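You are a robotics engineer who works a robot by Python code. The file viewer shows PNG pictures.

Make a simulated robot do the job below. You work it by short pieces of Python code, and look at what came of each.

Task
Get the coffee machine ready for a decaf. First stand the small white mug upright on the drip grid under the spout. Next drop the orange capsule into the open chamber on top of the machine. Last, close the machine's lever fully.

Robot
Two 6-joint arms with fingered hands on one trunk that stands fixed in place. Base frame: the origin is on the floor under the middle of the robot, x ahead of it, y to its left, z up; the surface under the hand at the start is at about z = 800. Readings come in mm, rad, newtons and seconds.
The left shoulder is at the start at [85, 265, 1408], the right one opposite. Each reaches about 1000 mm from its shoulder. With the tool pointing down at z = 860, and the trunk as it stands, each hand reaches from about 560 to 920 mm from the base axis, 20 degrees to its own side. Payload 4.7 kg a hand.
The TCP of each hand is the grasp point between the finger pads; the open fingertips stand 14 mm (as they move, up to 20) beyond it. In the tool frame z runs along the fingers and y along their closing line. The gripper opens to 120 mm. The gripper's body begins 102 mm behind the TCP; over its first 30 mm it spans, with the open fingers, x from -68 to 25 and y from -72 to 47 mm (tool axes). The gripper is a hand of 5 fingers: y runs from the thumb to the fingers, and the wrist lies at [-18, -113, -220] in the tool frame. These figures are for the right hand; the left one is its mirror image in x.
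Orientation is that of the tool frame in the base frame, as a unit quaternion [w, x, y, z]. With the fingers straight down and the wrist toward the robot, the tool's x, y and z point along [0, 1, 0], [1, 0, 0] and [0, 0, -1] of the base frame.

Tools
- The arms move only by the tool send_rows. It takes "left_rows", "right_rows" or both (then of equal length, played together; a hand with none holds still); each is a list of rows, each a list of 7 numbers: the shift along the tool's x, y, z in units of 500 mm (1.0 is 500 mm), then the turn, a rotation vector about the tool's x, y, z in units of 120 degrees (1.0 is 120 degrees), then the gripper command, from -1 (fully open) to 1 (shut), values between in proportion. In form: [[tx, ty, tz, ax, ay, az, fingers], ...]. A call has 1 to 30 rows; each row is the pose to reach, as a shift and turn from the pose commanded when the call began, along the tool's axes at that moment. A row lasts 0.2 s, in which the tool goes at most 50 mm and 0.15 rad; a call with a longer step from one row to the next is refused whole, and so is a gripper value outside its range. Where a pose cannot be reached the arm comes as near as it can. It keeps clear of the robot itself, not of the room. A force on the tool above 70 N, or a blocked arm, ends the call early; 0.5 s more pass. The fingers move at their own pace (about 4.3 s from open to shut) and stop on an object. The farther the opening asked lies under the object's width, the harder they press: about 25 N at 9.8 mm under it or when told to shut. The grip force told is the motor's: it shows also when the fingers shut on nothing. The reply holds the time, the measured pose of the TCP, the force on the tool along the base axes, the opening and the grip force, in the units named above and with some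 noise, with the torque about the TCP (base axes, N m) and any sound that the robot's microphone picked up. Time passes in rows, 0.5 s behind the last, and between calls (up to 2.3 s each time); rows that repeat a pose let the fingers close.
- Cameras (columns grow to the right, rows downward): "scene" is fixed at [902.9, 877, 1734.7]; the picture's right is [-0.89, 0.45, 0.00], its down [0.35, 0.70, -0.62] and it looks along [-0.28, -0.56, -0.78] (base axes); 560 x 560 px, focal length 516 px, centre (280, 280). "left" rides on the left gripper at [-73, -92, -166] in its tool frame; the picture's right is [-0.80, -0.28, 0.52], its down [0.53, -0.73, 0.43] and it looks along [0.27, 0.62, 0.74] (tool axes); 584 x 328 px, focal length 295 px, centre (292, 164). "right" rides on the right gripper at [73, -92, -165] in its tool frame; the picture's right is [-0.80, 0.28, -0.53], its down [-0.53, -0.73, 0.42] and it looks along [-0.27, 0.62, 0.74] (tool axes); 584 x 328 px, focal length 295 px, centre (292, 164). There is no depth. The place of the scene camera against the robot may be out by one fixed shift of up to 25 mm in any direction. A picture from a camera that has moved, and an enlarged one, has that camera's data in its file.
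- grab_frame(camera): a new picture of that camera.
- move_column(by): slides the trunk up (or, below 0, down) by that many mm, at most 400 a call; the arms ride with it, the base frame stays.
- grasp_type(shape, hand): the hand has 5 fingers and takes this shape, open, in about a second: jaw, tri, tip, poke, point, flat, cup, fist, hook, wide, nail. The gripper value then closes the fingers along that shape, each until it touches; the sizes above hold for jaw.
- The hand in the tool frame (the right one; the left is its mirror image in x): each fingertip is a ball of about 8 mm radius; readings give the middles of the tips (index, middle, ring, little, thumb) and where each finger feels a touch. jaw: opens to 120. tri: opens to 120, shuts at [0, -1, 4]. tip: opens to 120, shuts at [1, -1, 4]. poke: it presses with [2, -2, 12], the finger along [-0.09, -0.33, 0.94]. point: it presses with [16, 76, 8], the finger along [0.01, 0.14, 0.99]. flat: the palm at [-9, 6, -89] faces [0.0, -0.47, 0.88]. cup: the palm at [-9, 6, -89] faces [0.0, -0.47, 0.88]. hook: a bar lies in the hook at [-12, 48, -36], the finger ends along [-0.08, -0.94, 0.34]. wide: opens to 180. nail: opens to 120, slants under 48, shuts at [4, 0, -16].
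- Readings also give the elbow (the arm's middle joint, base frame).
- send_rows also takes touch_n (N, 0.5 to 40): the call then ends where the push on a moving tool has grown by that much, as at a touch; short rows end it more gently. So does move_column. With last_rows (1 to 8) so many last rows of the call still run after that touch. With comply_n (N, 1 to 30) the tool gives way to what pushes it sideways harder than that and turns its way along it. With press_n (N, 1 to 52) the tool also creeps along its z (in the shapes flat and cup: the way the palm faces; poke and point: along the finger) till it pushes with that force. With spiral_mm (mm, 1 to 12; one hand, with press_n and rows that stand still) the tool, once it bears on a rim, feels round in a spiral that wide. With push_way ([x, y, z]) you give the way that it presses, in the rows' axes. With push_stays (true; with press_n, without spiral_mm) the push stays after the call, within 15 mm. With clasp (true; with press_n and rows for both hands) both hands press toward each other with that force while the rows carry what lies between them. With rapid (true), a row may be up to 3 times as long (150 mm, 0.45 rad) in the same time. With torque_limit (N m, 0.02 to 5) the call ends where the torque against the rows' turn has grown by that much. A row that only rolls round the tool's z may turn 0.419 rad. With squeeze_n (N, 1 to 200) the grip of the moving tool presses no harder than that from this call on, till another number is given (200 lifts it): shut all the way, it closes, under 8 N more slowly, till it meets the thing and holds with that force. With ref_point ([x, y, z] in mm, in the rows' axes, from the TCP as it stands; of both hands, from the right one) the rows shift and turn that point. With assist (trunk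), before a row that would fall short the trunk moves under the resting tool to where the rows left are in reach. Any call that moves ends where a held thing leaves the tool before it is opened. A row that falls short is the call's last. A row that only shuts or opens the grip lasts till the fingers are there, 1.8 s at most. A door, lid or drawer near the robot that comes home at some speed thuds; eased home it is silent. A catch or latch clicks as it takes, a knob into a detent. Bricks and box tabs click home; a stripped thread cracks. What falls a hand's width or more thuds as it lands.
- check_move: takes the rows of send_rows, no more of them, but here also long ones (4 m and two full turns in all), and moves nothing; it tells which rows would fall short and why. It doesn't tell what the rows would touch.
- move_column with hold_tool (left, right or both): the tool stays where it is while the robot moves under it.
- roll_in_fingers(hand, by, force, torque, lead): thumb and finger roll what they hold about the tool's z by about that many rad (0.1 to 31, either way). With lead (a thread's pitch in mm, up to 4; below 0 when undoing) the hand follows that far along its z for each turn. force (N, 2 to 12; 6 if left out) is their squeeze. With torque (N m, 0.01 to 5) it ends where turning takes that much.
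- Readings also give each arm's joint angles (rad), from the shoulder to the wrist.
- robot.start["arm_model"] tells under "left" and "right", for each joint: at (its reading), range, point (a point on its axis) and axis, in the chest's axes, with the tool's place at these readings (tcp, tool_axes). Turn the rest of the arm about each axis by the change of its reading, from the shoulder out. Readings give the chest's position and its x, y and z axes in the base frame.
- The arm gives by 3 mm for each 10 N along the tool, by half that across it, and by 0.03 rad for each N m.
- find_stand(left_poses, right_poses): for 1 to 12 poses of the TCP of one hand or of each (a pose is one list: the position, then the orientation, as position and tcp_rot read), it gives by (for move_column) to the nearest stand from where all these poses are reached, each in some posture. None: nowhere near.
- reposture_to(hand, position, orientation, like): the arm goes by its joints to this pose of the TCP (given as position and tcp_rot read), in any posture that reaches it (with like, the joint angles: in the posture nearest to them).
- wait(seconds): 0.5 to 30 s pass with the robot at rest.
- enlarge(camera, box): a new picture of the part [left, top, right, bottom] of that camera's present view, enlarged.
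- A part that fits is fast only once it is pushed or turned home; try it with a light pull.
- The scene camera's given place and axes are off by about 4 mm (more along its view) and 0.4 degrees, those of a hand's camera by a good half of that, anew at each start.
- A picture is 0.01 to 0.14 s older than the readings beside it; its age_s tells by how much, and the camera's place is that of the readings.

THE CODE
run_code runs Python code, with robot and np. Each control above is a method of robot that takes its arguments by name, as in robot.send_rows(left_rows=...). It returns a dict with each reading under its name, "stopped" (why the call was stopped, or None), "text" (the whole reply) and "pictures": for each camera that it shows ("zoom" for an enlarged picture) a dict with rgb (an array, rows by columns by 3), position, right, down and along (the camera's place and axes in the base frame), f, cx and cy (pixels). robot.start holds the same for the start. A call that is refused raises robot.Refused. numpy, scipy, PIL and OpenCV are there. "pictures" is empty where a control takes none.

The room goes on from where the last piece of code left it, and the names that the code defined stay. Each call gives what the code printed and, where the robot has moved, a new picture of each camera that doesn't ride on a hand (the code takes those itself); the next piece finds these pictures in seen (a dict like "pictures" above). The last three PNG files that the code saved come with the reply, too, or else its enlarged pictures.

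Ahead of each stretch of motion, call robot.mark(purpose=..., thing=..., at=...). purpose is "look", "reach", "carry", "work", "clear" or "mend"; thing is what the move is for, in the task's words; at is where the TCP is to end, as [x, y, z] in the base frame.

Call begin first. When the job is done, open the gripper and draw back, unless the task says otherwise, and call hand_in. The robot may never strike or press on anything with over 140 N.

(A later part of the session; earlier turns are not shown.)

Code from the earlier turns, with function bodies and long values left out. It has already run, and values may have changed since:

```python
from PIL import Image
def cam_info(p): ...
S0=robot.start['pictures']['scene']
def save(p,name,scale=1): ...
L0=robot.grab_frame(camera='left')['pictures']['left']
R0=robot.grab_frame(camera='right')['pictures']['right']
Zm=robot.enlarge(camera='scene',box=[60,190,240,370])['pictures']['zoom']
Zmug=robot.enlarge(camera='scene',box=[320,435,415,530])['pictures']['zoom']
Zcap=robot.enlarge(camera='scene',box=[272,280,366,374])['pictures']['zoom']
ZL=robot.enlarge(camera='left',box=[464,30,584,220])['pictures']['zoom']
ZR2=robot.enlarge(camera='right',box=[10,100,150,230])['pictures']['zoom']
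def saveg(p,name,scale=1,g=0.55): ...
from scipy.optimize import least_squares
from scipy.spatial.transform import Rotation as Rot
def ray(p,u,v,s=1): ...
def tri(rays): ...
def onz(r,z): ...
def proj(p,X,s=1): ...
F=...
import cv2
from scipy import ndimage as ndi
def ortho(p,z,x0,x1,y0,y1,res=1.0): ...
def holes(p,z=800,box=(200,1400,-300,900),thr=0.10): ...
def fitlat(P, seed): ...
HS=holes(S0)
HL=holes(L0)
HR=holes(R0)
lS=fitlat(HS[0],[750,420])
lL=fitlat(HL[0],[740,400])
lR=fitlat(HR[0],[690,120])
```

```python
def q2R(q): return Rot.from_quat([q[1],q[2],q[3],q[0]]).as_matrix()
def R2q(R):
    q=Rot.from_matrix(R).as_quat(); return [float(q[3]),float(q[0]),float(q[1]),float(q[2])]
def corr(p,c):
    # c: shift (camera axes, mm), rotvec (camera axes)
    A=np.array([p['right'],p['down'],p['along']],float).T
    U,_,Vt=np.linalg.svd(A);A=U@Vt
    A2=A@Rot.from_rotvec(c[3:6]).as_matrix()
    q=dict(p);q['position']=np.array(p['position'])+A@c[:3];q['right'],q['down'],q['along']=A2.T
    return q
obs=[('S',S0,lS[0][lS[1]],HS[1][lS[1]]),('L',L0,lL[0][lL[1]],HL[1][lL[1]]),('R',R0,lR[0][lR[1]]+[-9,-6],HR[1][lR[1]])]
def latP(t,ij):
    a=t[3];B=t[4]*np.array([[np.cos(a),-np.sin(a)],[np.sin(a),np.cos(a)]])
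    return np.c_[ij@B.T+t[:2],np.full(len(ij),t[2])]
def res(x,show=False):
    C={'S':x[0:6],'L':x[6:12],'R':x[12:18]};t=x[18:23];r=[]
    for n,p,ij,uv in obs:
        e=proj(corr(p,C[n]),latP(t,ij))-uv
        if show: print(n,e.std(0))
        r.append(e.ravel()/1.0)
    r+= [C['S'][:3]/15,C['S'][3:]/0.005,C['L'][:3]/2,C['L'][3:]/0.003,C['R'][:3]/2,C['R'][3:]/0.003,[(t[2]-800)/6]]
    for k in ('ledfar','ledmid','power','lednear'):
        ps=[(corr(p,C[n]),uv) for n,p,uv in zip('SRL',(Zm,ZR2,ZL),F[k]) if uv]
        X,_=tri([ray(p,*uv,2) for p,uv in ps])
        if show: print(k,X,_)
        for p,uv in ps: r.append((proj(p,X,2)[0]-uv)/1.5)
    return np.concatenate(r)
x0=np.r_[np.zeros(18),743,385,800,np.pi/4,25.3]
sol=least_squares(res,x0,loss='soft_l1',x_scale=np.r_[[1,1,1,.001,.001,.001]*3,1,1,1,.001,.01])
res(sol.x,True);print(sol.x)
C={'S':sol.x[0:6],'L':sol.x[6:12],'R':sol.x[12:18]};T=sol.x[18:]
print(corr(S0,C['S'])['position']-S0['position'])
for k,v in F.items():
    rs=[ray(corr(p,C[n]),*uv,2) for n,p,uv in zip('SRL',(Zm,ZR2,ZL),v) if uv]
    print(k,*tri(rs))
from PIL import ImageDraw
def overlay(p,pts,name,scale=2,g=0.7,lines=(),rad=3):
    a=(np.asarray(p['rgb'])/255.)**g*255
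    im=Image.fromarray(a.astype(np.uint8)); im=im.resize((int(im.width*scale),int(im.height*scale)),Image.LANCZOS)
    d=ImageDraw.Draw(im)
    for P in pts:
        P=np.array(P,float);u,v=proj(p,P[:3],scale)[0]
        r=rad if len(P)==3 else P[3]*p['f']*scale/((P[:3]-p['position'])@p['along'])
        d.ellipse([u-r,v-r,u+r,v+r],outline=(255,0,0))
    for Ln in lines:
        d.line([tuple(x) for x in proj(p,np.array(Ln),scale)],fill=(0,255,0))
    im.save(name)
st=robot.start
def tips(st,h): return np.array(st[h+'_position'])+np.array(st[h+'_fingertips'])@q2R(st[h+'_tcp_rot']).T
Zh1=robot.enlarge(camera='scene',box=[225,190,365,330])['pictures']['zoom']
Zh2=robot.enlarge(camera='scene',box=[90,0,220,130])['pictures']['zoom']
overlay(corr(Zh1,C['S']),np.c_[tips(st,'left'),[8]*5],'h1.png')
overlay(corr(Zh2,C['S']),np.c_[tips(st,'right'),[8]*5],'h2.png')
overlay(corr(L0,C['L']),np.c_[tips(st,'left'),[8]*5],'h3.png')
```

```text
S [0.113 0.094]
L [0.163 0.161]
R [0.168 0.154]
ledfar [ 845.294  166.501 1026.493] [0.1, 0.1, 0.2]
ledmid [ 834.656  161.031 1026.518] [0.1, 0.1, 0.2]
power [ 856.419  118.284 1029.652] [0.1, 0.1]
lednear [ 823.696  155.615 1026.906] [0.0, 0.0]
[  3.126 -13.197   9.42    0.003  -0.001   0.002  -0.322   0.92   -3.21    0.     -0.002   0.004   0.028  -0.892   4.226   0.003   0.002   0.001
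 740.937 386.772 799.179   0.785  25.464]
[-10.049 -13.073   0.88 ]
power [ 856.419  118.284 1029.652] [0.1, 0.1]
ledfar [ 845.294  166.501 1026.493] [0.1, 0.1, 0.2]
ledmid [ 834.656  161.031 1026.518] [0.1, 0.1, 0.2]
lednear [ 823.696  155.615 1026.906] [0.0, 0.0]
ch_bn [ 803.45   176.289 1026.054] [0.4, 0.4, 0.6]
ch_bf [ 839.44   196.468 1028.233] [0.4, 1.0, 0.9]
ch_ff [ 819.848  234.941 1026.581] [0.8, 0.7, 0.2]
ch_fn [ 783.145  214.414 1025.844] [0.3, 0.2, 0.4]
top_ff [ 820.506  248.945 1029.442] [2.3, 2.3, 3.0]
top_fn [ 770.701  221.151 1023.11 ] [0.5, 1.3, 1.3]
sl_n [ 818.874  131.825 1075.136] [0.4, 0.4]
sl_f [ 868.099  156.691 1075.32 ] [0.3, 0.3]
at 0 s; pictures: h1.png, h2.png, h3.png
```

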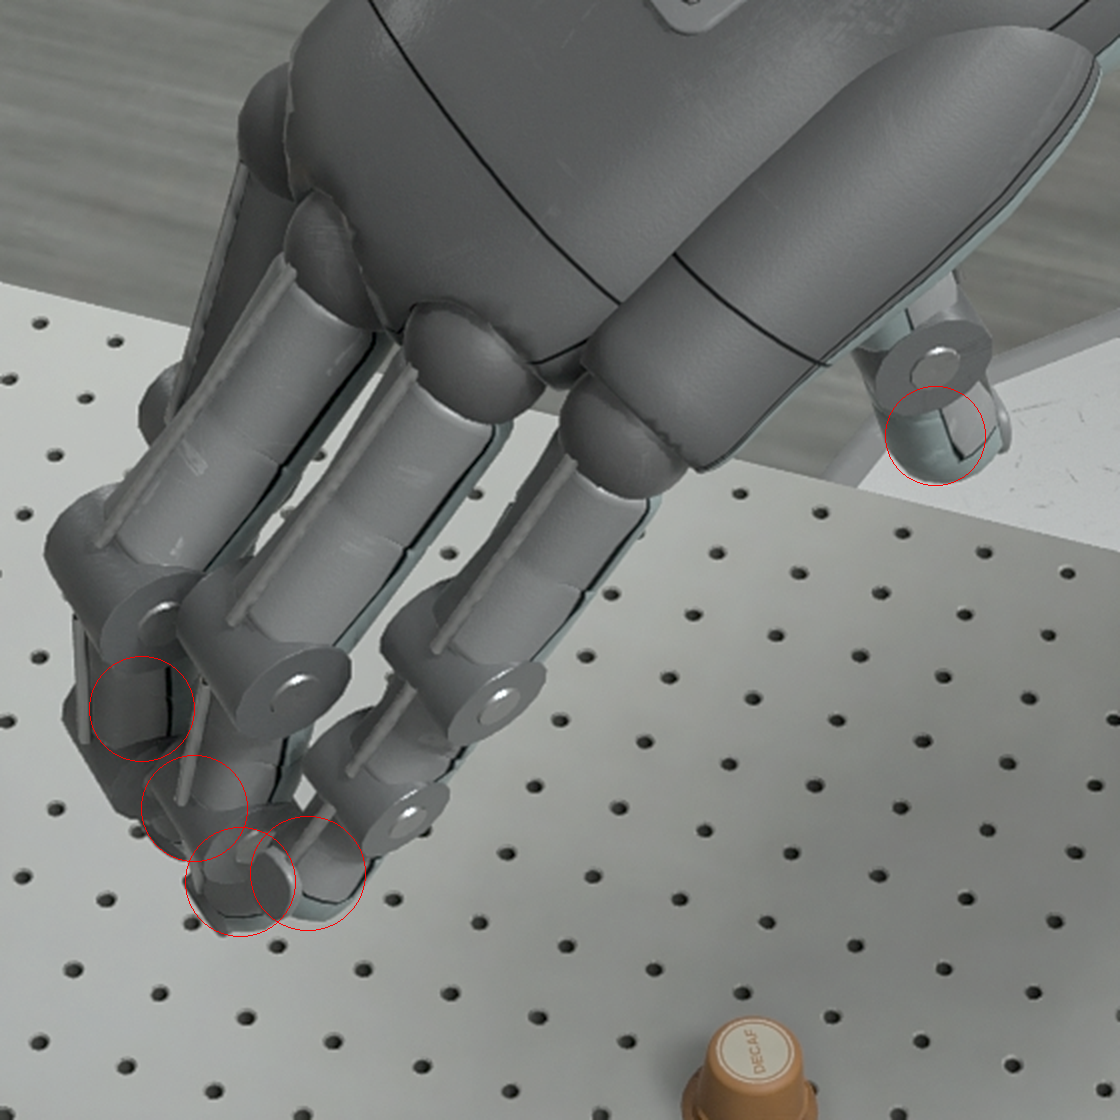

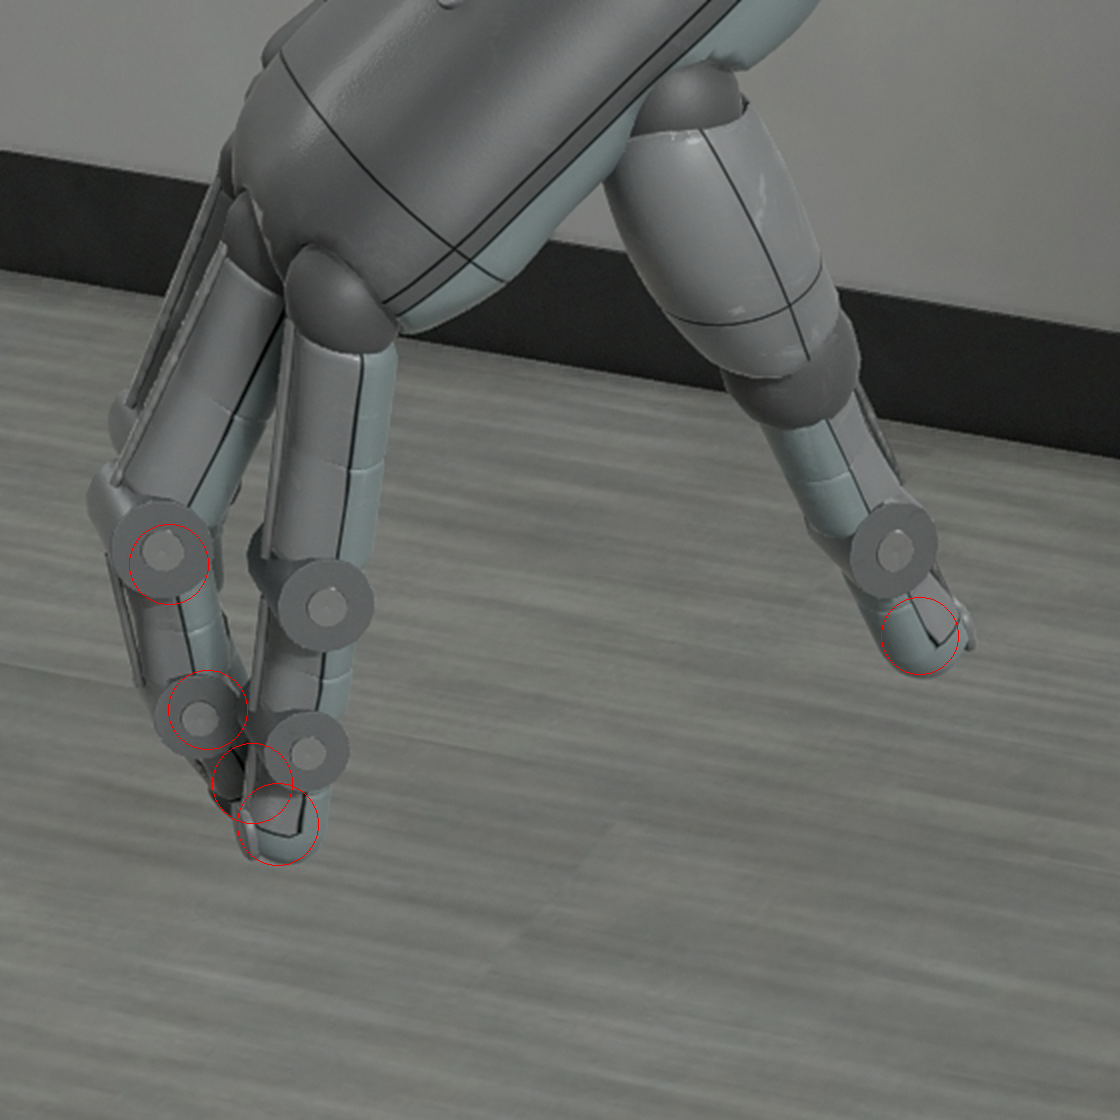

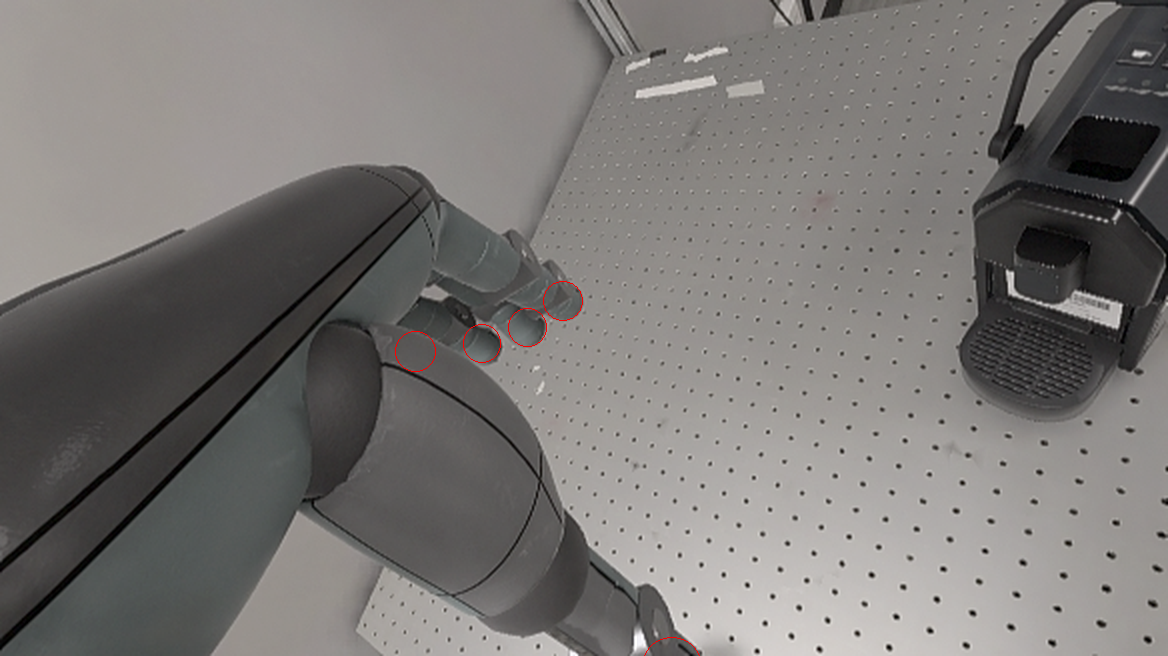

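```python
cS=lambda p:corr(p,C['S']);cL=lambda p:corr(p,C['L']);cR=lambda p:corr(p,C['R'])
Zf=robot.enlarge(camera='scene',box=[140,268,234,362])['pictures']['zoom']
Zt=robot.enlarge(camera='scene',box=[100,202,194,296])['pictures']['zoom']
ZL2=robot.enlarge(camera='left',box=[470,100,584,215])['pictures']['zoom']
saveg(Zf,'Zf.png',2);saveg(Zt,'Zt.png',2);saveg(ZL2,'ZL2.png',2.5)
```

```text
at 0 s; pictures: Zf.png, Zt.png, ZL2.png
```

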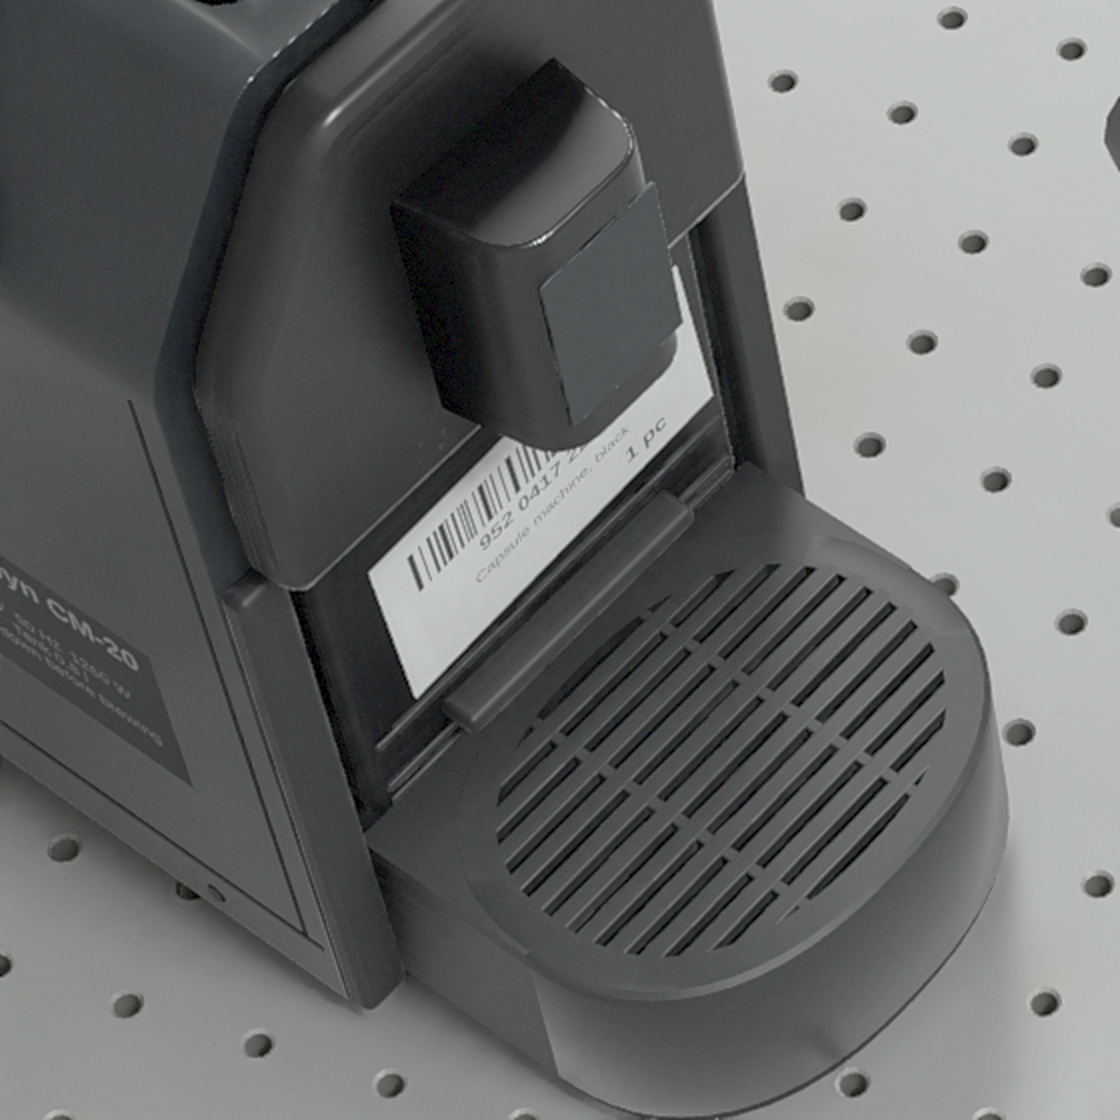

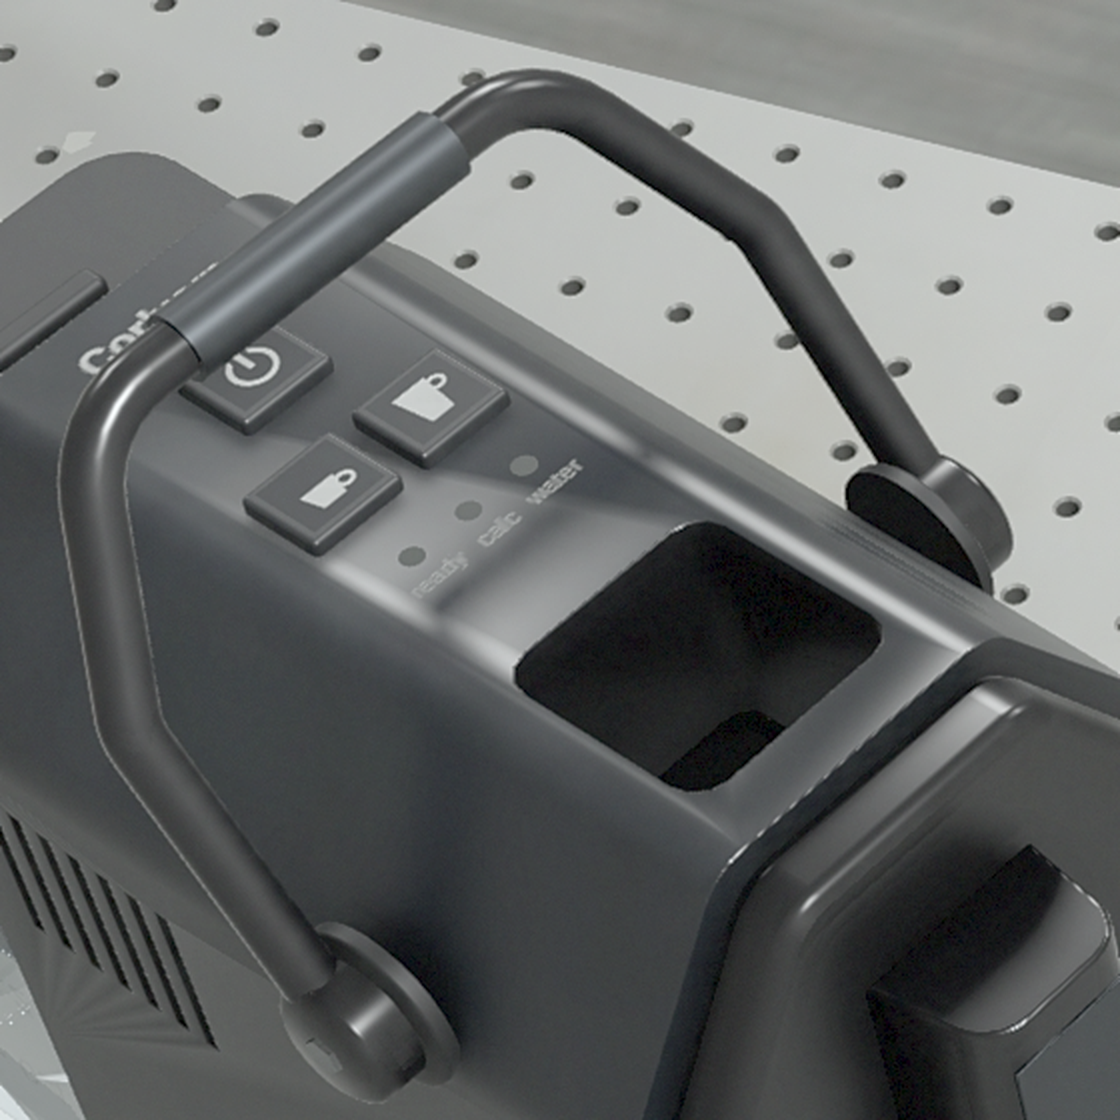

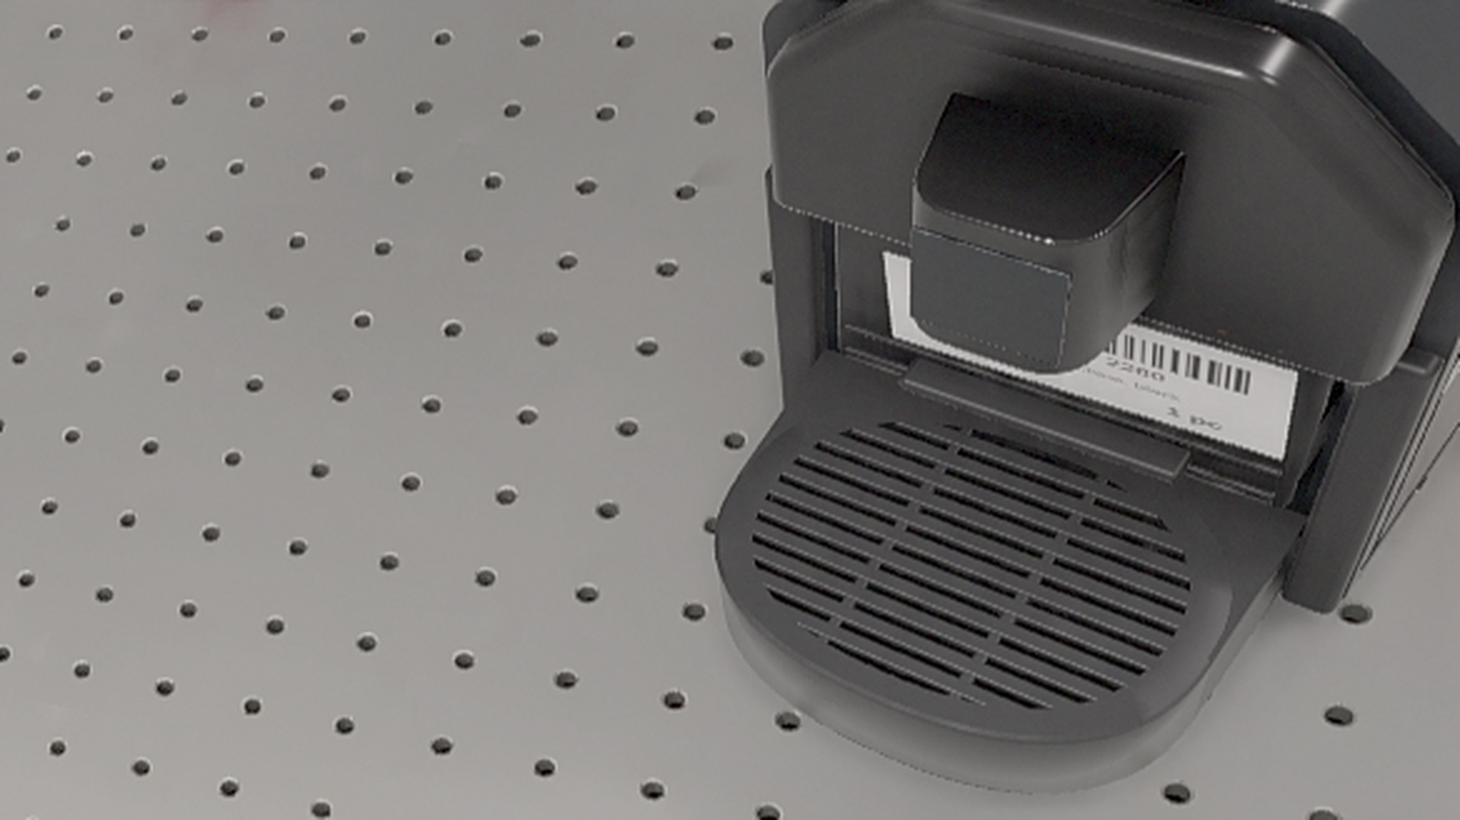

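```python
G={'sp_top_far':[(392,207),(955,94)],'sp_top_near':[(555,59),(1184,152)],
'plate_tf':[(541,289),(911,228)],'plate_tn':[(654,184),(1071,274)],'plate_bf':[(572,425),(912,317)],'plate_bn':[(681,320),(1060,366)],
'tray_bf':[(366,838),(825,350)],'tray_bn':[(748,461),(1305,514)],
'label_bf':[(415,699),(893,336)],'label_bn':[(713,399),(1283,459)],
'hinge_f':[(470,722),(901,381)],'hinge_n':[(692,511),(1176,474)],
'gridc':[(720,760),(972,563)]}
GP={}
for k,v in G.items():
    GP[k],e=tri([ray(cS(Zf),*v[0],2),ray(cL(ZL2),*v[1],2.5)]);print(k,GP[k],e)
for k,v in F.items():
    GP[k],e=tri([ray(corr(p,C[n]),*uv,2) for n,p,uv in zip('SRL',(Zm,ZR2,ZL),v) if uv])
for a,b in (('tray_bf','tray_bn'),('label_bf','label_bn'),('sl_f','sl_n'),('sp_top_far','sp_top_near')):
    d=GP[a]-GP[b];print(np.degrees(np.arctan2(d[1],d[0])),np.linalg.norm(d))
d=GP['gridc']-GP['power'];print(np.degrees(np.arctan2(d[1],d[0])))
th=np.deg2rad(117.0)
fw=np.array([np.cos(th),np.sin(th),0]);sd=np.array([np.sin(th),-np.cos(th),0]) # sd: to the far side
O=np.r_[GP['gridc'][:2],0]
def toM(P): P=np.array(P)-O;return np.stack([P@fw,P@sd,P[...,2]],-1)
def frM(f,s,z): return O+f*fw+s*sd+np.array([0,0,z])
for k in GP: print(k,toM(GP[k]))
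def circ(c,r,n=60): t=np.linspace(0,2*np.pi,n);return np.array(c)+r*np.c_[np.cos(t),np.sin(t),0*t]
def fitc(p,uvs,z,s=2):
    P=np.array([onz(ray(p,u,v,s),z) for u,v in uvs])[:,:2]
    r=least_squares(lambda x:np.linalg.norm(P-x[:2],axis=1)-x[2],[*P.mean(0),20]);return r.x,np.abs(r.fun).max()
rim=[(540,251),(343,440),(775,490),(580,687),(400,308),(700,322),(420,615),(730,622)]
base=[(295,600),(330,725),(400,797),(510,833),(570,826)]
print('base',fitc(cS(Zmug),base,801))
for z in (850,855,860,865,870,875): print(z,fitc(cS(Zmug),rim,z))
print('cap flange',fitc(cS(Zcap),[(455,575),(658,580),(556,665),(482,637),(630,638),(468,534)],800))
for z in (824,827,830,833): print(z,fitc(cS(Zcap),[(508,492),(622,495),(565,446),(565,541)],z))
```

```text
sp_top_far [806.941 254.75  995.034] [0.0, 0.0]
sp_top_near [774.58  238.508 995.681] [0.2, 0.2]
plate_tf [791.061 274.682 988.221] [0.1, 0.1]
plate_tn [768.3   262.445 987.61 ] [0.2, 0.2]
plate_bf [791.041 274.109 952.112] [0.2, 0.2]
plate_bn [768.145 262.206 951.812] [0.3, 0.3]
tray_bf [839.18  259.731 845.587] [0.3, 0.3]
tray_bn [752.347 215.06  845.929] [0.4, 0.4]
label_bf [823.992 253.655 869.443] [0.0, 0.0]
label_bn [757.041 219.411 872.506] [0.3, 0.3]
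hinge_f [816.546 257.123 861.908] [0.2, 0.2]
hinge_n [767.547 232.239 861.911] [0.6, 0.6]
gridc [778.574 267.986 838.925] [0.1, 0.1]
27.22320993302575 97.64976706276025
27.08903339352846 75.26270512149856
26.800082774163876 55.14884394745101
26.652420357516583 36.21347936755823
117.47443922146064
sp_top_far [-24.672  19.266 995.034]
sp_top_near [-24.452 -16.941 995.681]
plate_tf [  0.298  14.166 988.221]
plate_tn [ -0.273 -11.67  987.61 ]
plate_bf [ -0.204  13.888 952.112]
plate_bn [ -0.415 -11.916 951.812]
tray_bf [-34.87   50.253 845.587]
tray_bn [-35.25  -47.395 845.929]
label_bf [-33.388  33.962 869.443]
label_bn [-33.504 -41.238 872.506]
hinge_f [-26.918  28.902 861.908]
hinge_n [-26.844 -26.053 861.911]
gridc [  0.      0.    838.925]
power [-168.726    1.397 1029.652]
ledfar [-120.713   13.375 1026.493]
ledmid [-120.758    1.413 1026.518]
lednear [-120.608  -10.811 1026.906]
ch_bn [ -92.995  -19.464 1026.054]
ch_bf [ -91.355   21.764 1028.233]
ch_ff [ -48.181   21.774 1026.581]
ch_fn [ -49.808  -20.248 1025.844]
top_ff [ -36.002   28.718 1029.442]
top_fn [ -38.156  -28.277 1023.11 ]
sl_n [-139.616  -25.908 1075.136]
sl_f [-139.808   29.241 1075.32 ]
base (array([638.04 , 674.76 ,  29.972]), np.float64(0.023945099297741024))
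850 (array([631.679, 670.204,  30.654]), np.float64(0.3654368511126087))
855 (array([633.154, 671.297,  30.481]), np.float64(0.36337358754290605))
860 (array([634.628, 672.391,  30.308]), np.float64(0.3613103240004065))
865 (array([636.103, 673.485,  30.135]), np.float64(0.3592470604416782))
870 (array([637.577, 674.579,  29.962]), np.float64(0.35718379688489676))
875 (array([639.052, 675.672,  29.789]), np.float64(0.35512053338091576))
cap flange (array([542.479, 349.282,  18.366]), np.float64(0.32630385314525867))
824 (array([540.972, 347.294,  10.204]), np.float64(0.03394360536358754))
827 (array([542.13 , 348.994,  10.171]), np.float64(0.03383189726986835))
830 (array([543.288, 350.695,  10.137]), np.float64(0.03372018918037156))
833 (array([544.446, 352.395,  10.104]), np.float64(0.03360848108305525))
at 0 s; pictures: none, as the robot has not moved
```

```python
def orthoM(p,z,f0,f1,s0,s1,res=0.25,g=0.55):
    fs=np.arange(f0,f1,res); ss=np.arange(s1,s0,-res)
    Sg,Fg=np.meshgrid(ss,fs)
    P=O+Fg.reshape(-1,1)*fw+Sg.reshape(-1,1)*sd+[0,0,z]
    uv=proj(p,P).reshape(Fg.shape+(2,)).astype(np.float32)-0.5
    a=((np.asarray(p['rgb'])/255.)**g*255).astype(np.uint8)
    return cv2.remap(a,uv[...,0],uv[...,1],cv2.INTER_CUBIC)
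for z in range(836,854,1):
    a=[orthoM(p,z,0,35,-30,30,0.5).mean(2) for p in (cS(Zf),cL(ZL2),cR(ZR2))]
    a=[x-ndi.gaussian_filter(x,8) for x in a]
    print(z,[round(np.corrcoef(a[i].ravel(),a[j].ravel())[0,1],2) for i,j in ((0,1),(0,2),(1,2))])
im=np.hstack([orthoM(p,846,-50,70,-60,60) for p in (cS(Zf),cL(ZL2),cR(ZR2))])
im[200,:]=(255,0,0)
for k in range(3): im[:,240+480*k]=(255,0,0)
im2=np.hstack([orthoM(p,1026.5,-130,-10,-60,60,g=0.4) for p in (cS(Zt),cL(ZL),cR(ZR2))])
im2[240,:]=(255,0,0)
for k in range(3): im2[:,240+480*k]=(255,0,0)
Image.fromarray(np.vstack([im,im2])).save('o.png')
# lever pivot
def ons(r,s):
    o,d=r; return o+d*(s-(o-O)@sd)/(d@sd)
for s in (62,66,70,74,78):
    print(s,toM(ons(ray(cS(Zt),322,1055,2),s+1.4)),toM(ons(ray(cR(ZR2),577,524,2),-s+1.4)))
print('knee far',toM(tri([ray(cS(Zt),130,738,2),ray(cR(ZR2),783,16,2),ray(cL(L0),1026,60,2)])[0]))
print('knee near',toM(tri([ray(cS(Zt),760,224,2),ray(cR(ZR2),738,457,2)])[0]))
for z in (860,865,870): print('handle root',onz(ray(cS(Zmug),655,687,2),z),'tip',onz(ray(cS(Zmug),720,880,2),z-15))
```

```text
836 [np.float64(-0.19), np.float64(0.7), np.float64(-0.36)]
837 [np.float64(-0.08), np.float64(0.3), np.float64(-0.49)]
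838 [np.float64(0.04), np.float64(-0.22), np.float64(-0.42)]
839 [np.float64(0.18), np.float64(-0.44), np.float64(-0.36)]
840 [np.float64(0.33), np.float64(-0.44), np.float64(-0.36)]
841 [np.float64(0.51), np.float64(-0.44), np.float64(-0.26)]
842 [np.float64(0.68), np.float64(-0.19), np.float64(0.14)]
843 [np.float64(0.82), np.float64(0.45), np.float64(0.68)]
844 [np.float64(0.88), np.float64(0.86), np.float64(0.94)]
845 [np.float64(0.85), np.float64(0.59), np.float64(0.68)]
846 [np.float64(0.74), np.float64(-0.03), np.float64(0.09)]
847 [np.float64(0.61), np.float64(-0.42), np.float64(-0.36)]
848 [np.float64(0.47), np.float64(-0.45), np.float64(-0.48)]
849 [np.float64(0.36), np.float64(-0.44), np.float64(-0.4)]
850 [np.float64(0.25), np.float64(-0.27), np.float64(-0.34)]
851 [np.float64(0.14), np.float64(0.28), np.float64(-0.33)]
852 [np.float64(0.02), np.float64(0.69), np.float64(-0.16)]
853 [np.float64(-0.1), np.float64(0.57), np.float64(0.28)]
62 [-109.589   63.4    960.568] [-89.899 -60.6   960.016]
66 [-101.968   67.4    970.601] [-89.578 -64.6   971.609]
70 [-94.346  71.4   980.635] [-89.257 -68.6   983.203]
74 [-86.725  75.4   990.668] [-88.935 -72.6   994.796]
78 [ -79.104   79.4   1000.702] [ -88.614  -76.6   1006.389]
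knee far [-120.105   68.153 1035.826]
knee near [-120.36   -66.309 1035.372]
handle root [639.316 704.039 860.   ] tip [641.145 726.965 845.   ]
handle root [640.764 704.953 865.   ] tip [642.558 727.734 850.   ]
handle root [642.211 705.866 870.   ] tip [643.971 728.503 855.   ]
at 0 s; pictures: o.png
```

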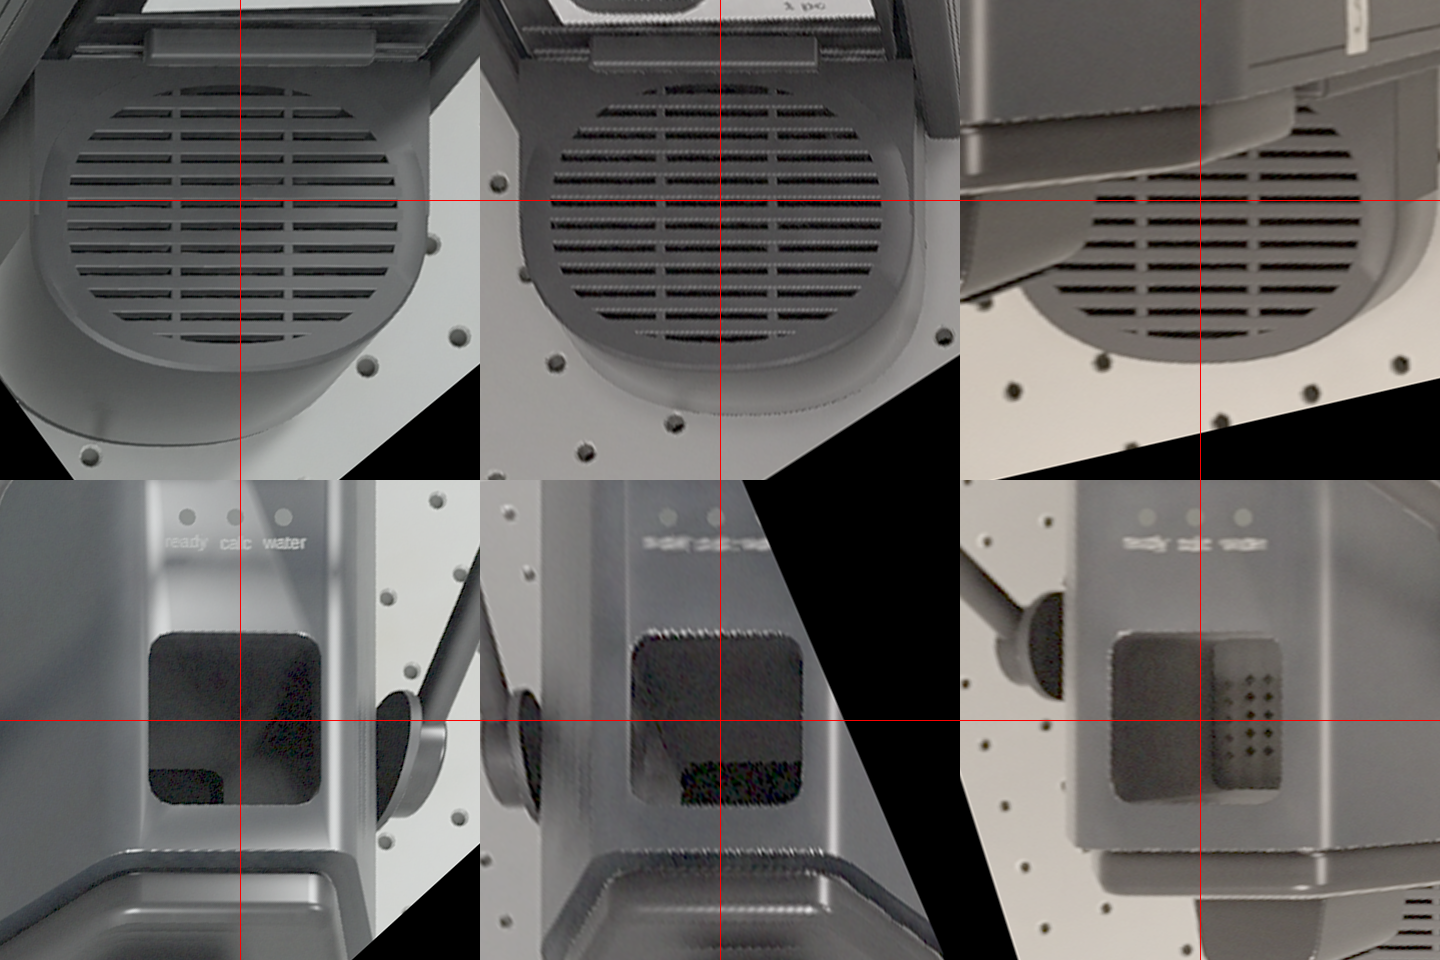

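```python
AM=robot.start['arm_model']['left']
ch0=np.array(st['chest position']);chA=np.array(st['chest axes']).T
def FK(q,dz=0):
    R=np.eye(3);t=np.zeros(3);pts=[]
    for i in range(7):
        p=np.array(AM['point'][i]);pts.append(R@p+t)
        if i==2: continue
        Ri=Rot.from_rotvec(np.array(AM['axis'][i])*(q[i]-AM['at'][i])).as_matrix()
        t=R@(p-Ri@p)+t;R=R@Ri
    P=R@np.array(AM['tcp'])+t;Rt=R@np.array(AM['tool_axes']).T
    c=ch0+[0,0,dz]
    return chA@P+c,chA@Rt,np.array(pts)@chA.T+c
print(FK(st['left_joint angles'])[:2])
idx=[0,1,3,4,5,6];lo=np.array(AM['range'])[idx,0];hi=np.array(AM['range'])[idx,1]
off=np.array(st['left_position'])-FK(st['left_joint angles'])[0]
def IK(P,R,q0,dz=0):
    def f(x):
        q=np.zeros(7);q[idx]=x;p,r,_=FK(q,dz)
        return np.r_[p+off-P,300*Rot.from_matrix(r@R.T).as_rotvec()]
    s=least_squares(f,np.clip(np.array(q0)[idx],lo+1e-3,hi-1e-3),bounds=(lo,hi),max_nfev=60)
    q=np.zeros(7);q[idx]=s.x
    return q,np.linalg.norm(s.fun)
def Rside(side,pitch):
    # hand stands on 'side' (deg) of the thing; fingers pitched down
    a=np.deg2rad(side);p=np.deg2rad(pitch)
    z=np.array([-np.cos(a)*np.cos(p),-np.sin(a)*np.cos(p),-np.sin(p)])
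    y=np.array([np.sin(a),-np.cos(a),0])
    return np.c_[np.cross(y,z),y,z]
mug=np.array([638.0,674.8,799.3]);tgt=frM(4.5,1.4,844)
q0=st['left_joint angles']
for dz in (0,-150,-300):
  print('dz',dz)
  for pitch in (30,45):
    for nm,P,sides in (('mug',mug,(100,115,125,210,225)),('tgt',tgt,(117,130,145))):
      for side in sides:
        q,e=IK(P+[0,0,50],Rside(side,pitch),q0,dz)
        pts=FK(q,dz)[2]
        print(nm,pitch,side,round(e,1),q[idx].round(2),'elb',pts[3].round(),'wr',pts[5].round())
```

```text
(array([ 683.026,  493.051, 1255.197]), array([[-0.   ,  1.   ,  0.004],
       [ 1.   ,  0.   ,  0.002],
       [ 0.002,  0.004, -1.   ]]))
dz 0
mug 30 100 67.9 [ 0.5   0.82  0.17  2.09 -1.22 -0.81] elb [ 288.  560. 1174.] wr [445. 786. 996.]
mug 30 115 30.2 [ 0.47  0.8   0.17  2.23 -1.07 -0.78] elb [ 279.  555. 1159.] wr [430. 776. 970.]
mug 30 125 5.1 [ 0.45  0.77  0.17  2.34 -0.97 -0.78] elb [ 275.  549. 1149.] wr [423. 765. 953.]
mug 30 210 0.0 [ 0.22  0.41  1.17 -0.77 -1.12  2.78] elb [ 201.  431. 1028.] wr [516. 474. 949.]
mug 30 225 0.0 [ 0.36  0.37  0.99 -0.82 -1.34  2.92] elb [ 260.  407. 1043.] wr [571. 450. 949.]
tgt 30 117 0.0 [ 0.35  0.31  1.2   1.05 -0.54  0.4 ] elb [ 255.  383. 1032.] wr [580. 396. 994.]
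tgt 30 130 0.0 [ 0.29  0.22  1.32  0.49 -0.47  0.95] elb [ 230.  353. 1013.] wr [557. 350. 994.]
tgt 30 145 0.0 [ 0.26  0.11  1.4  -0.19 -0.51  1.57] elb [ 216.  307. 1000.] wr [544. 291. 994.]
mug 45 100 34.1 [ 0.55  0.83  0.17  1.91 -1.13 -0.88] elb [ 303.  559. 1186.] wr [ 471.  785. 1018.]
mug 45 115 0.0 [ 0.47  0.81  0.28  2.   -0.95 -0.72] elb [ 278.  559. 1164.] wr [459. 776. 997.]
mug 45 125 0.0 [ 0.25  0.81  0.74  1.88 -0.65 -0.32] elb [ 198.  570. 1127.] wr [443. 744. 997.]
mug 45 210 0.0 [ 0.27  0.46  1.22 -0.5  -1.29  2.47] elb [ 221.  450. 1045.] wr [543. 489. 997.]
mug 45 225 0.0 [ 0.4   0.43  1.04 -0.56 -1.46  2.65] elb [ 275.  428. 1059.] wr [593. 472. 997.]
tgt 45 117 0.0 [ 0.38  0.28  1.32  0.58 -0.75  0.68] elb [ 267.  372. 1034.] wr [ 595.  368. 1042.]
tgt 45 130 0.0 [ 0.34  0.2   1.41  0.2  -0.77  1.05] elb [ 251.  341. 1019.] wr [ 577.  326. 1042.]
tgt 45 145 0.0 [ 0.33  0.1   1.45 -0.21 -0.84  1.42] elb [ 244.  298. 1010.] wr [ 569.  273. 1042.]
dz -150
mug 30 100 13.1 [ 0.62  0.95  0.17  2.03 -1.41 -0.65] elb [ 307.  588. 1087.] wr [477. 836. 956.]
mug 30 115 0.0 [ 0.26  0.98  0.8   2.18 -0.95 -0.29] elb [ 192.  614. 1032.] wr [445. 805. 949.]
mug 30 125 0.0 [ 0.12  0.99  1.05  2.13 -0.66 -0.08] elb [ 143.  621. 1023.] wr [425. 770. 949.]
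mug 30 210 0.0 [ 0.21  0.54  1.61 -0.56 -1.44  2.5 ] elb [192. 483. 902.] wr [516. 474. 949.]
mug 30 225 0.0 [ 0.34  0.47  1.46 -0.69 -1.64  2.6 ] elb [246. 451. 906.] wr [571. 450. 949.]
tgt 30 117 0.0 [ 0.38  0.4   1.58  0.76 -0.82  0.9 ] elb [267. 421. 902.] wr [580. 396. 994.]
tgt 30 130 0.0 [ 0.34  0.31  1.7   0.35 -0.86  1.23] elb [251. 385. 881.] wr [557. 350. 994.]
tgt 30 145 0.0 [ 0.33  0.17  1.76 -0.08 -0.95  1.5 ] elb [245. 327. 864.] wr [544. 291. 994.]
mug 45 100 0.0 [ 0.43  0.99  0.65  1.89 -1.19 -0.45] elb [ 246.  610. 1063.] wr [492. 818. 997.]
mug 45 115 0.0 [ 0.2   1.03  1.04  1.82 -0.83 -0.04] elb [ 170.  628. 1044.] wr [458. 776. 997.]
mug 45 125 0.0 [ 0.11  1.04  1.22  1.61 -0.65  0.31] elb [ 138.  632. 1039.] wr [443. 744. 997.]
mug 45 210 0.0 [ 0.29  0.61  1.59 -0.34 -1.63  2.29] elb [223. 503. 928.] wr [543. 489. 997.]
mug 45 225 0.0 [ 0.41  0.55  1.45 -0.46 -1.8   2.41] elb [272. 474. 933.] wr [593. 472. 997.]
tgt 45 117 0.0 [ 0.46  0.38  1.64  0.53 -1.1   0.92] elb [296. 407. 913.] wr [ 595.  368. 1042.]
tgt 45 130 0.0 [ 0.43  0.29  1.73  0.22 -1.17  1.15] elb [288. 371. 895.] wr [ 577.  326. 1042.]
tgt 45 145 0.0 [ 0.43  0.16  1.77 -0.12 -1.26  1.36] elb [286. 318. 883.] wr [ 569.  273. 1042.]
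dz -300
mug 30 100 0.0 [ 0.45  1.13  0.73  2.13 -1.32 -0.21] elb [234. 639. 964.] wr [486. 849. 949.]
mug 30 115 0.0 [ 0.17  1.21  1.14  2.19 -0.86  0.05] elb [150. 663. 961.] wr [445. 805. 949.]
mug 30 125 0.0 [ 0.04  1.25  1.33  2.08 -0.58  0.3 ] elb [113. 671. 971.] wr [425. 770. 949.]
mug 30 210 0.0 [ 0.31  0.73  1.86 -0.37 -1.75  2.34] elb [226. 542. 812.] wr [516. 474. 949.]
mug 30 225 0.0 [ 0.44  0.62  1.71 -0.59 -1.91  2.36] elb [280. 499. 807.] wr [571. 450. 949.]
tgt 30 117 0.0 [ 0.53  0.54  1.79  0.73 -1.09  1.18] elb [319. 463. 808.] wr [580. 396. 994.]
tgt 30 130 0.0 [ 0.51  0.44  1.91  0.39 -1.2   1.4 ] elb [316. 425. 785.] wr [557. 350. 994.]
tgt 30 145 0.0 [ 0.52  0.27  1.98  0.01 -1.35  1.54] elb [321. 360. 763.] wr [544. 291. 994.]
mug 45 100 0.0 [ 0.38  1.19  0.97  1.93 -1.2  -0.11] elb [209. 653. 976.] wr [492. 818. 997.]
mug 45 115 0.0 [ 0.18  1.27  1.27  1.85 -0.85  0.26] elb [149. 671. 984.] wr [458. 776. 997.]
mug 45 125 0.0 [ 0.08  1.31  1.43  1.63 -0.68  0.62] elb [122. 677. 994.] wr [443. 745. 997.]
mug 45 210 0.0 [ 0.41  0.79  1.8  -0.17 -1.93  2.18] elb [260. 556. 847.] wr [543. 489. 997.]
mug 45 225 18.3 [ 0.51  0.69  1.63 -0.38 -2.01  2.25] elb [303. 517. 839.] wr [594. 478. 984.]
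tgt 45 117 0.0 [ 0.63  0.51  1.8   0.6  -1.39  1.1 ] elb [357. 443. 829.] wr [ 595.  368. 1042.]
tgt 45 130 0.0 [ 0.63  0.41  1.89  0.31 -1.5   1.27] elb [359. 405. 811.] wr [ 577.  326. 1042.]
tgt 45 145 0.0 [ 0.65  0.27  1.93 -0.03 -1.63  1.38] elb [366. 347. 795.] wr [ 569.  273. 1042.]
at 0 s; pictures: none, as the robot has not moved
```

```python
def oncyl(r,c,rad):
    o,d=r;oc=o[:2]-c[:2];a=d[:2]@d[:2];b=2*oc@d[:2];cc=oc@oc-rad**2
    t=(-b-np.sqrt(b*b-4*a*cc))/(2*a);return o+t*d
for uv in ((620,699),(690,674),(583,778)):
    P=oncyl(ray(cS(Zmug),*uv,2),mug,30.5);print(P,np.degrees(np.arctan2(*(P-mug)[[1,0]])))
print('spout bottom',toM(ons(ray(cS(Zf),443,405,2),19.4)))
def onf(r,f):
    o,d=r; return o+d*(f-(o-O)@fw)/(d@fw)
print('plate bottom',toM(onf(ray(cS(Zf),400,505,2),-24.6)), 'pillar foot',toM(onz(ray(cS(Zf),402,978,2),801)),toM(onz(ray(cL(ZL2),1285,598,2.5),801)))
from scipy.spatial.transform import Slerp
cur={'P':np.array(st['left_position'],float),'R':q2R(st['left_tcp_rot']),'g':-1.0}
def gcmd(gap): return 1-2*gap/120
def mkrows(poses):
    rows=[]
    for P,R,g in poses:
        rows.append([*(cur['R'].T@(P-cur['P'])/500),*(Rot.from_matrix(cur['R'].T@R).as_rotvec()/np.deg2rad(120)),float(g)])
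    return [[float(x) for x in r] for r in rows]
def steps(poses):
    pp=[(cur['P'],cur['R'],0)]+list(poses)
    return np.array([[np.linalg.norm(b[0]-a[0]),Rot.from_matrix(a[1].T@b[1]).magnitude()] for a,b in zip(pp,pp[1:])])
def bez(pts,t):
    pts=[np.array(p,float) for p in pts]
    while len(pts)>1: pts=[a*(1-t)+b*t for a,b in zip(pts,pts[1:])]
    return pts[0]
def ease(t,a=0.25):
    t=float(np.clip(t,0,1));v=1/(1-a)
    return v*t*t/(2*a) if t<a else (1-v*(1-t)**2/(2*a) if t>1-a else v*(t-a/2))
def slerp(Ra,Rb,t): return Ra@Rot.from_rotvec(Rot.from_matrix(Ra.T@Rb).as_rotvec()*t).as_matrix()
def simul(poses,q,every=2):
    for i,(P,R,g) in enumerate(poses):
        q,e=IK(P,R,q);pts=FK(q)[2]
        if i%every==0 or i==len(poses)-1: print(i,P.round(),round(e,1),q[idx].round(2),'elb',pts[3].round(),'wr',pts[5].round())
    return q
PIT=40;SG=220;SP=142
Rg=Rside(SG,PIT)
def hdir(a): return np.array([np.cos(np.deg2rad(a)),np.sin(np.deg2rad(a)),0])
Pg=mug+4*hdir(SG)+[0,0,58]
Ppre=Pg-75*Rg[:,2]
N=22
path1=[(bez([cur['P'],cur['P']+[-50,40,-90],Ppre-60*Rg[:,2]+[20,20,30],Ppre],ease(i/N)),slerp(cur['R'],Rg,ease(i/N,0.2)),-1) for i in range(1,N+1)]
print(steps(path1).max(0))
q=simul(path1,q0)
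print(robot.check_move(left_rows=mkrows(path1+[(Pg,Rg,-1)]))['text'])
cap=np.array([542.5,349.4,799.3]);chm=frM(-70.5,1.3,1026.5)
for side in (90,105,117,130):
    simul([(cap+[0,0,25],Rside(side,90),0),(chm+[0,0,20],Rside(side,90),0)],q0,1)
simul([(frM(-120,0,1075),Rside(27,90),0),(frM(30,0,1020),Rside(27,90),0)],q0,1)
```

```text
[646.074 704.212 865.459] 74.65039560821221
[634.589 705.109 861.926] 96.42141707212157
[646.22  704.172 828.461] 74.36596599958081
spout bottom [-24.806  19.4   943.917]
plate bottom [-24.6    32.413 931.325] pillar foot [-34.958  51.417 801.   ] [-34.653 -49.326 801.   ]
[27.665  0.134]
0 [ 688.  497. 1249.] 0.0 [ 0.71  0.97  1.72  0.91 -1.7   0.32] elb [ 328.  586. 1263.] wr [ 568.  511. 1474.]
2 [ 681.  503. 1236.] 0.0 [ 0.64  0.99  1.79  0.87 -1.65  0.46] elb [ 306.  597. 1253.] wr [ 549.  508. 1455.]
4 [ 667.  515. 1208.] 0.0 [ 0.5   1.01  1.91  0.74 -1.56  0.73] elb [ 265.  611. 1232.] wr [ 515.  501. 1413.]
6 [ 649.  535. 1165.] 0.0 [ 0.34  1.    2.01  0.53 -1.5   1.02] elb [ 218.  615. 1200.] wr [ 481.  494. 1354.]
8 [ 631.  556. 1118.] 0.0 [ 0.21  0.92  2.06  0.28 -1.47  1.26] elb [ 180.  600. 1157.] wr [ 456.  484. 1291.]
10 [ 615.  577. 1070.] 0.0 [ 0.13  0.79  2.04  0.02 -1.46  1.47] elb [ 152.  569. 1110.] wr [ 442.  473. 1228.]
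12 [ 602.  597. 1022.] 0.0 [ 0.08  0.67  1.97 -0.21 -1.45  1.68] elb [ 135.  529. 1070.] wr [ 441.  462. 1169.]
14 [593. 614. 978.] 0.0 [ 0.07  0.55  1.85 -0.41 -1.45  1.91] elb [ 134.  490. 1043.] wr [ 451.  451. 1116.]
16 [589. 627. 940.] 0.0 [ 0.11  0.47  1.71 -0.54 -1.48  2.17] elb [ 149.  458. 1027.] wr [ 473.  442. 1073.]
18 [589. 633. 917.] 0.0 [ 0.16  0.42  1.58 -0.61 -1.54  2.4 ] elb [ 175.  437. 1023.] wr [ 501.  433. 1048.]
20 [591. 635. 907.] 0.0 [ 0.2   0.4   1.51 -0.63 -1.58  2.51] elb [ 191.  429. 1024.] wr [ 518.  430. 1039.]
21 [591. 635. 906.] 0.0 [ 0.2   0.4   1.5  -0.63 -1.59  2.53] elb [ 193.  428. 1024.] wr [ 520.  429. 1038.]
every row is in reach
left fingertips at the last pose, as now bent (base frame): [[596.0, 728.0, 861.0], [587.0, 721.0, 845.0], [574.0, 711.0, 833.0], [553.0, 691.0, 834.0], [680.0, 620.0, 857.0]]
0 [542. 349. 824.] 0.0 [-0.    0.27  1.86  0.23 -1.2   0.08] elb [102. 380. 991.] wr [ 424.  364. 1050.]
1 [ 812.  206. 1046.] 0.0 [ 0.78  0.14  1.39  0.08 -1.5   0.2 ] elb [ 406.  281. 1125.] wr [ 693.  220. 1272.]
0 [542. 349. 824.] 0.0 [-0.    0.19  1.88 -0.   -1.26  0.32] elb [102. 347. 983.] wr [ 423.  334. 1050.]
1 [ 812.  206. 1046.] 0.0 [ 0.8   0.09  1.38 -0.12 -1.55  0.43] elb [ 407.  257. 1125.] wr [ 692.  190. 1272.]
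0 [542. 349. 824.] 0.0 [ 0.01  0.13  1.88 -0.18 -1.32  0.5 ] elb [108. 320. 979.] wr [ 428.  311. 1050.]
1 [ 812.  206. 1046.] 0.0 [ 0.82  0.05  1.34 -0.27 -1.6   0.61] elb [ 410.  239. 1130.] wr [ 697.  167. 1272.]
0 [542. 349. 824.] 0.0 [ 0.04  0.07  1.86 -0.35 -1.4   0.7 ] elb [119. 295. 978.] wr [ 439.  287. 1050.]
1 [ 812.  206. 1046.] 0.0 [ 0.86  0.01  1.27 -0.4  -1.67  0.81] elb [ 418.  221. 1141.] wr [ 708.  143. 1272.]
0 [ 833.  161. 1075.] 0.0 [ 1.04  0.26  0.87  0.81 -1.5  -0.9 ] elb [ 474.  300. 1228.] wr [ 792.  267. 1300.]
1 [ 765.  295. 1020.] 0.0 [ 0.78  0.44  1.13  0.97 -1.56 -0.95] elb [ 407.  403. 1161.] wr [ 724.  401. 1245.]
at 0 s; pictures: scene
```

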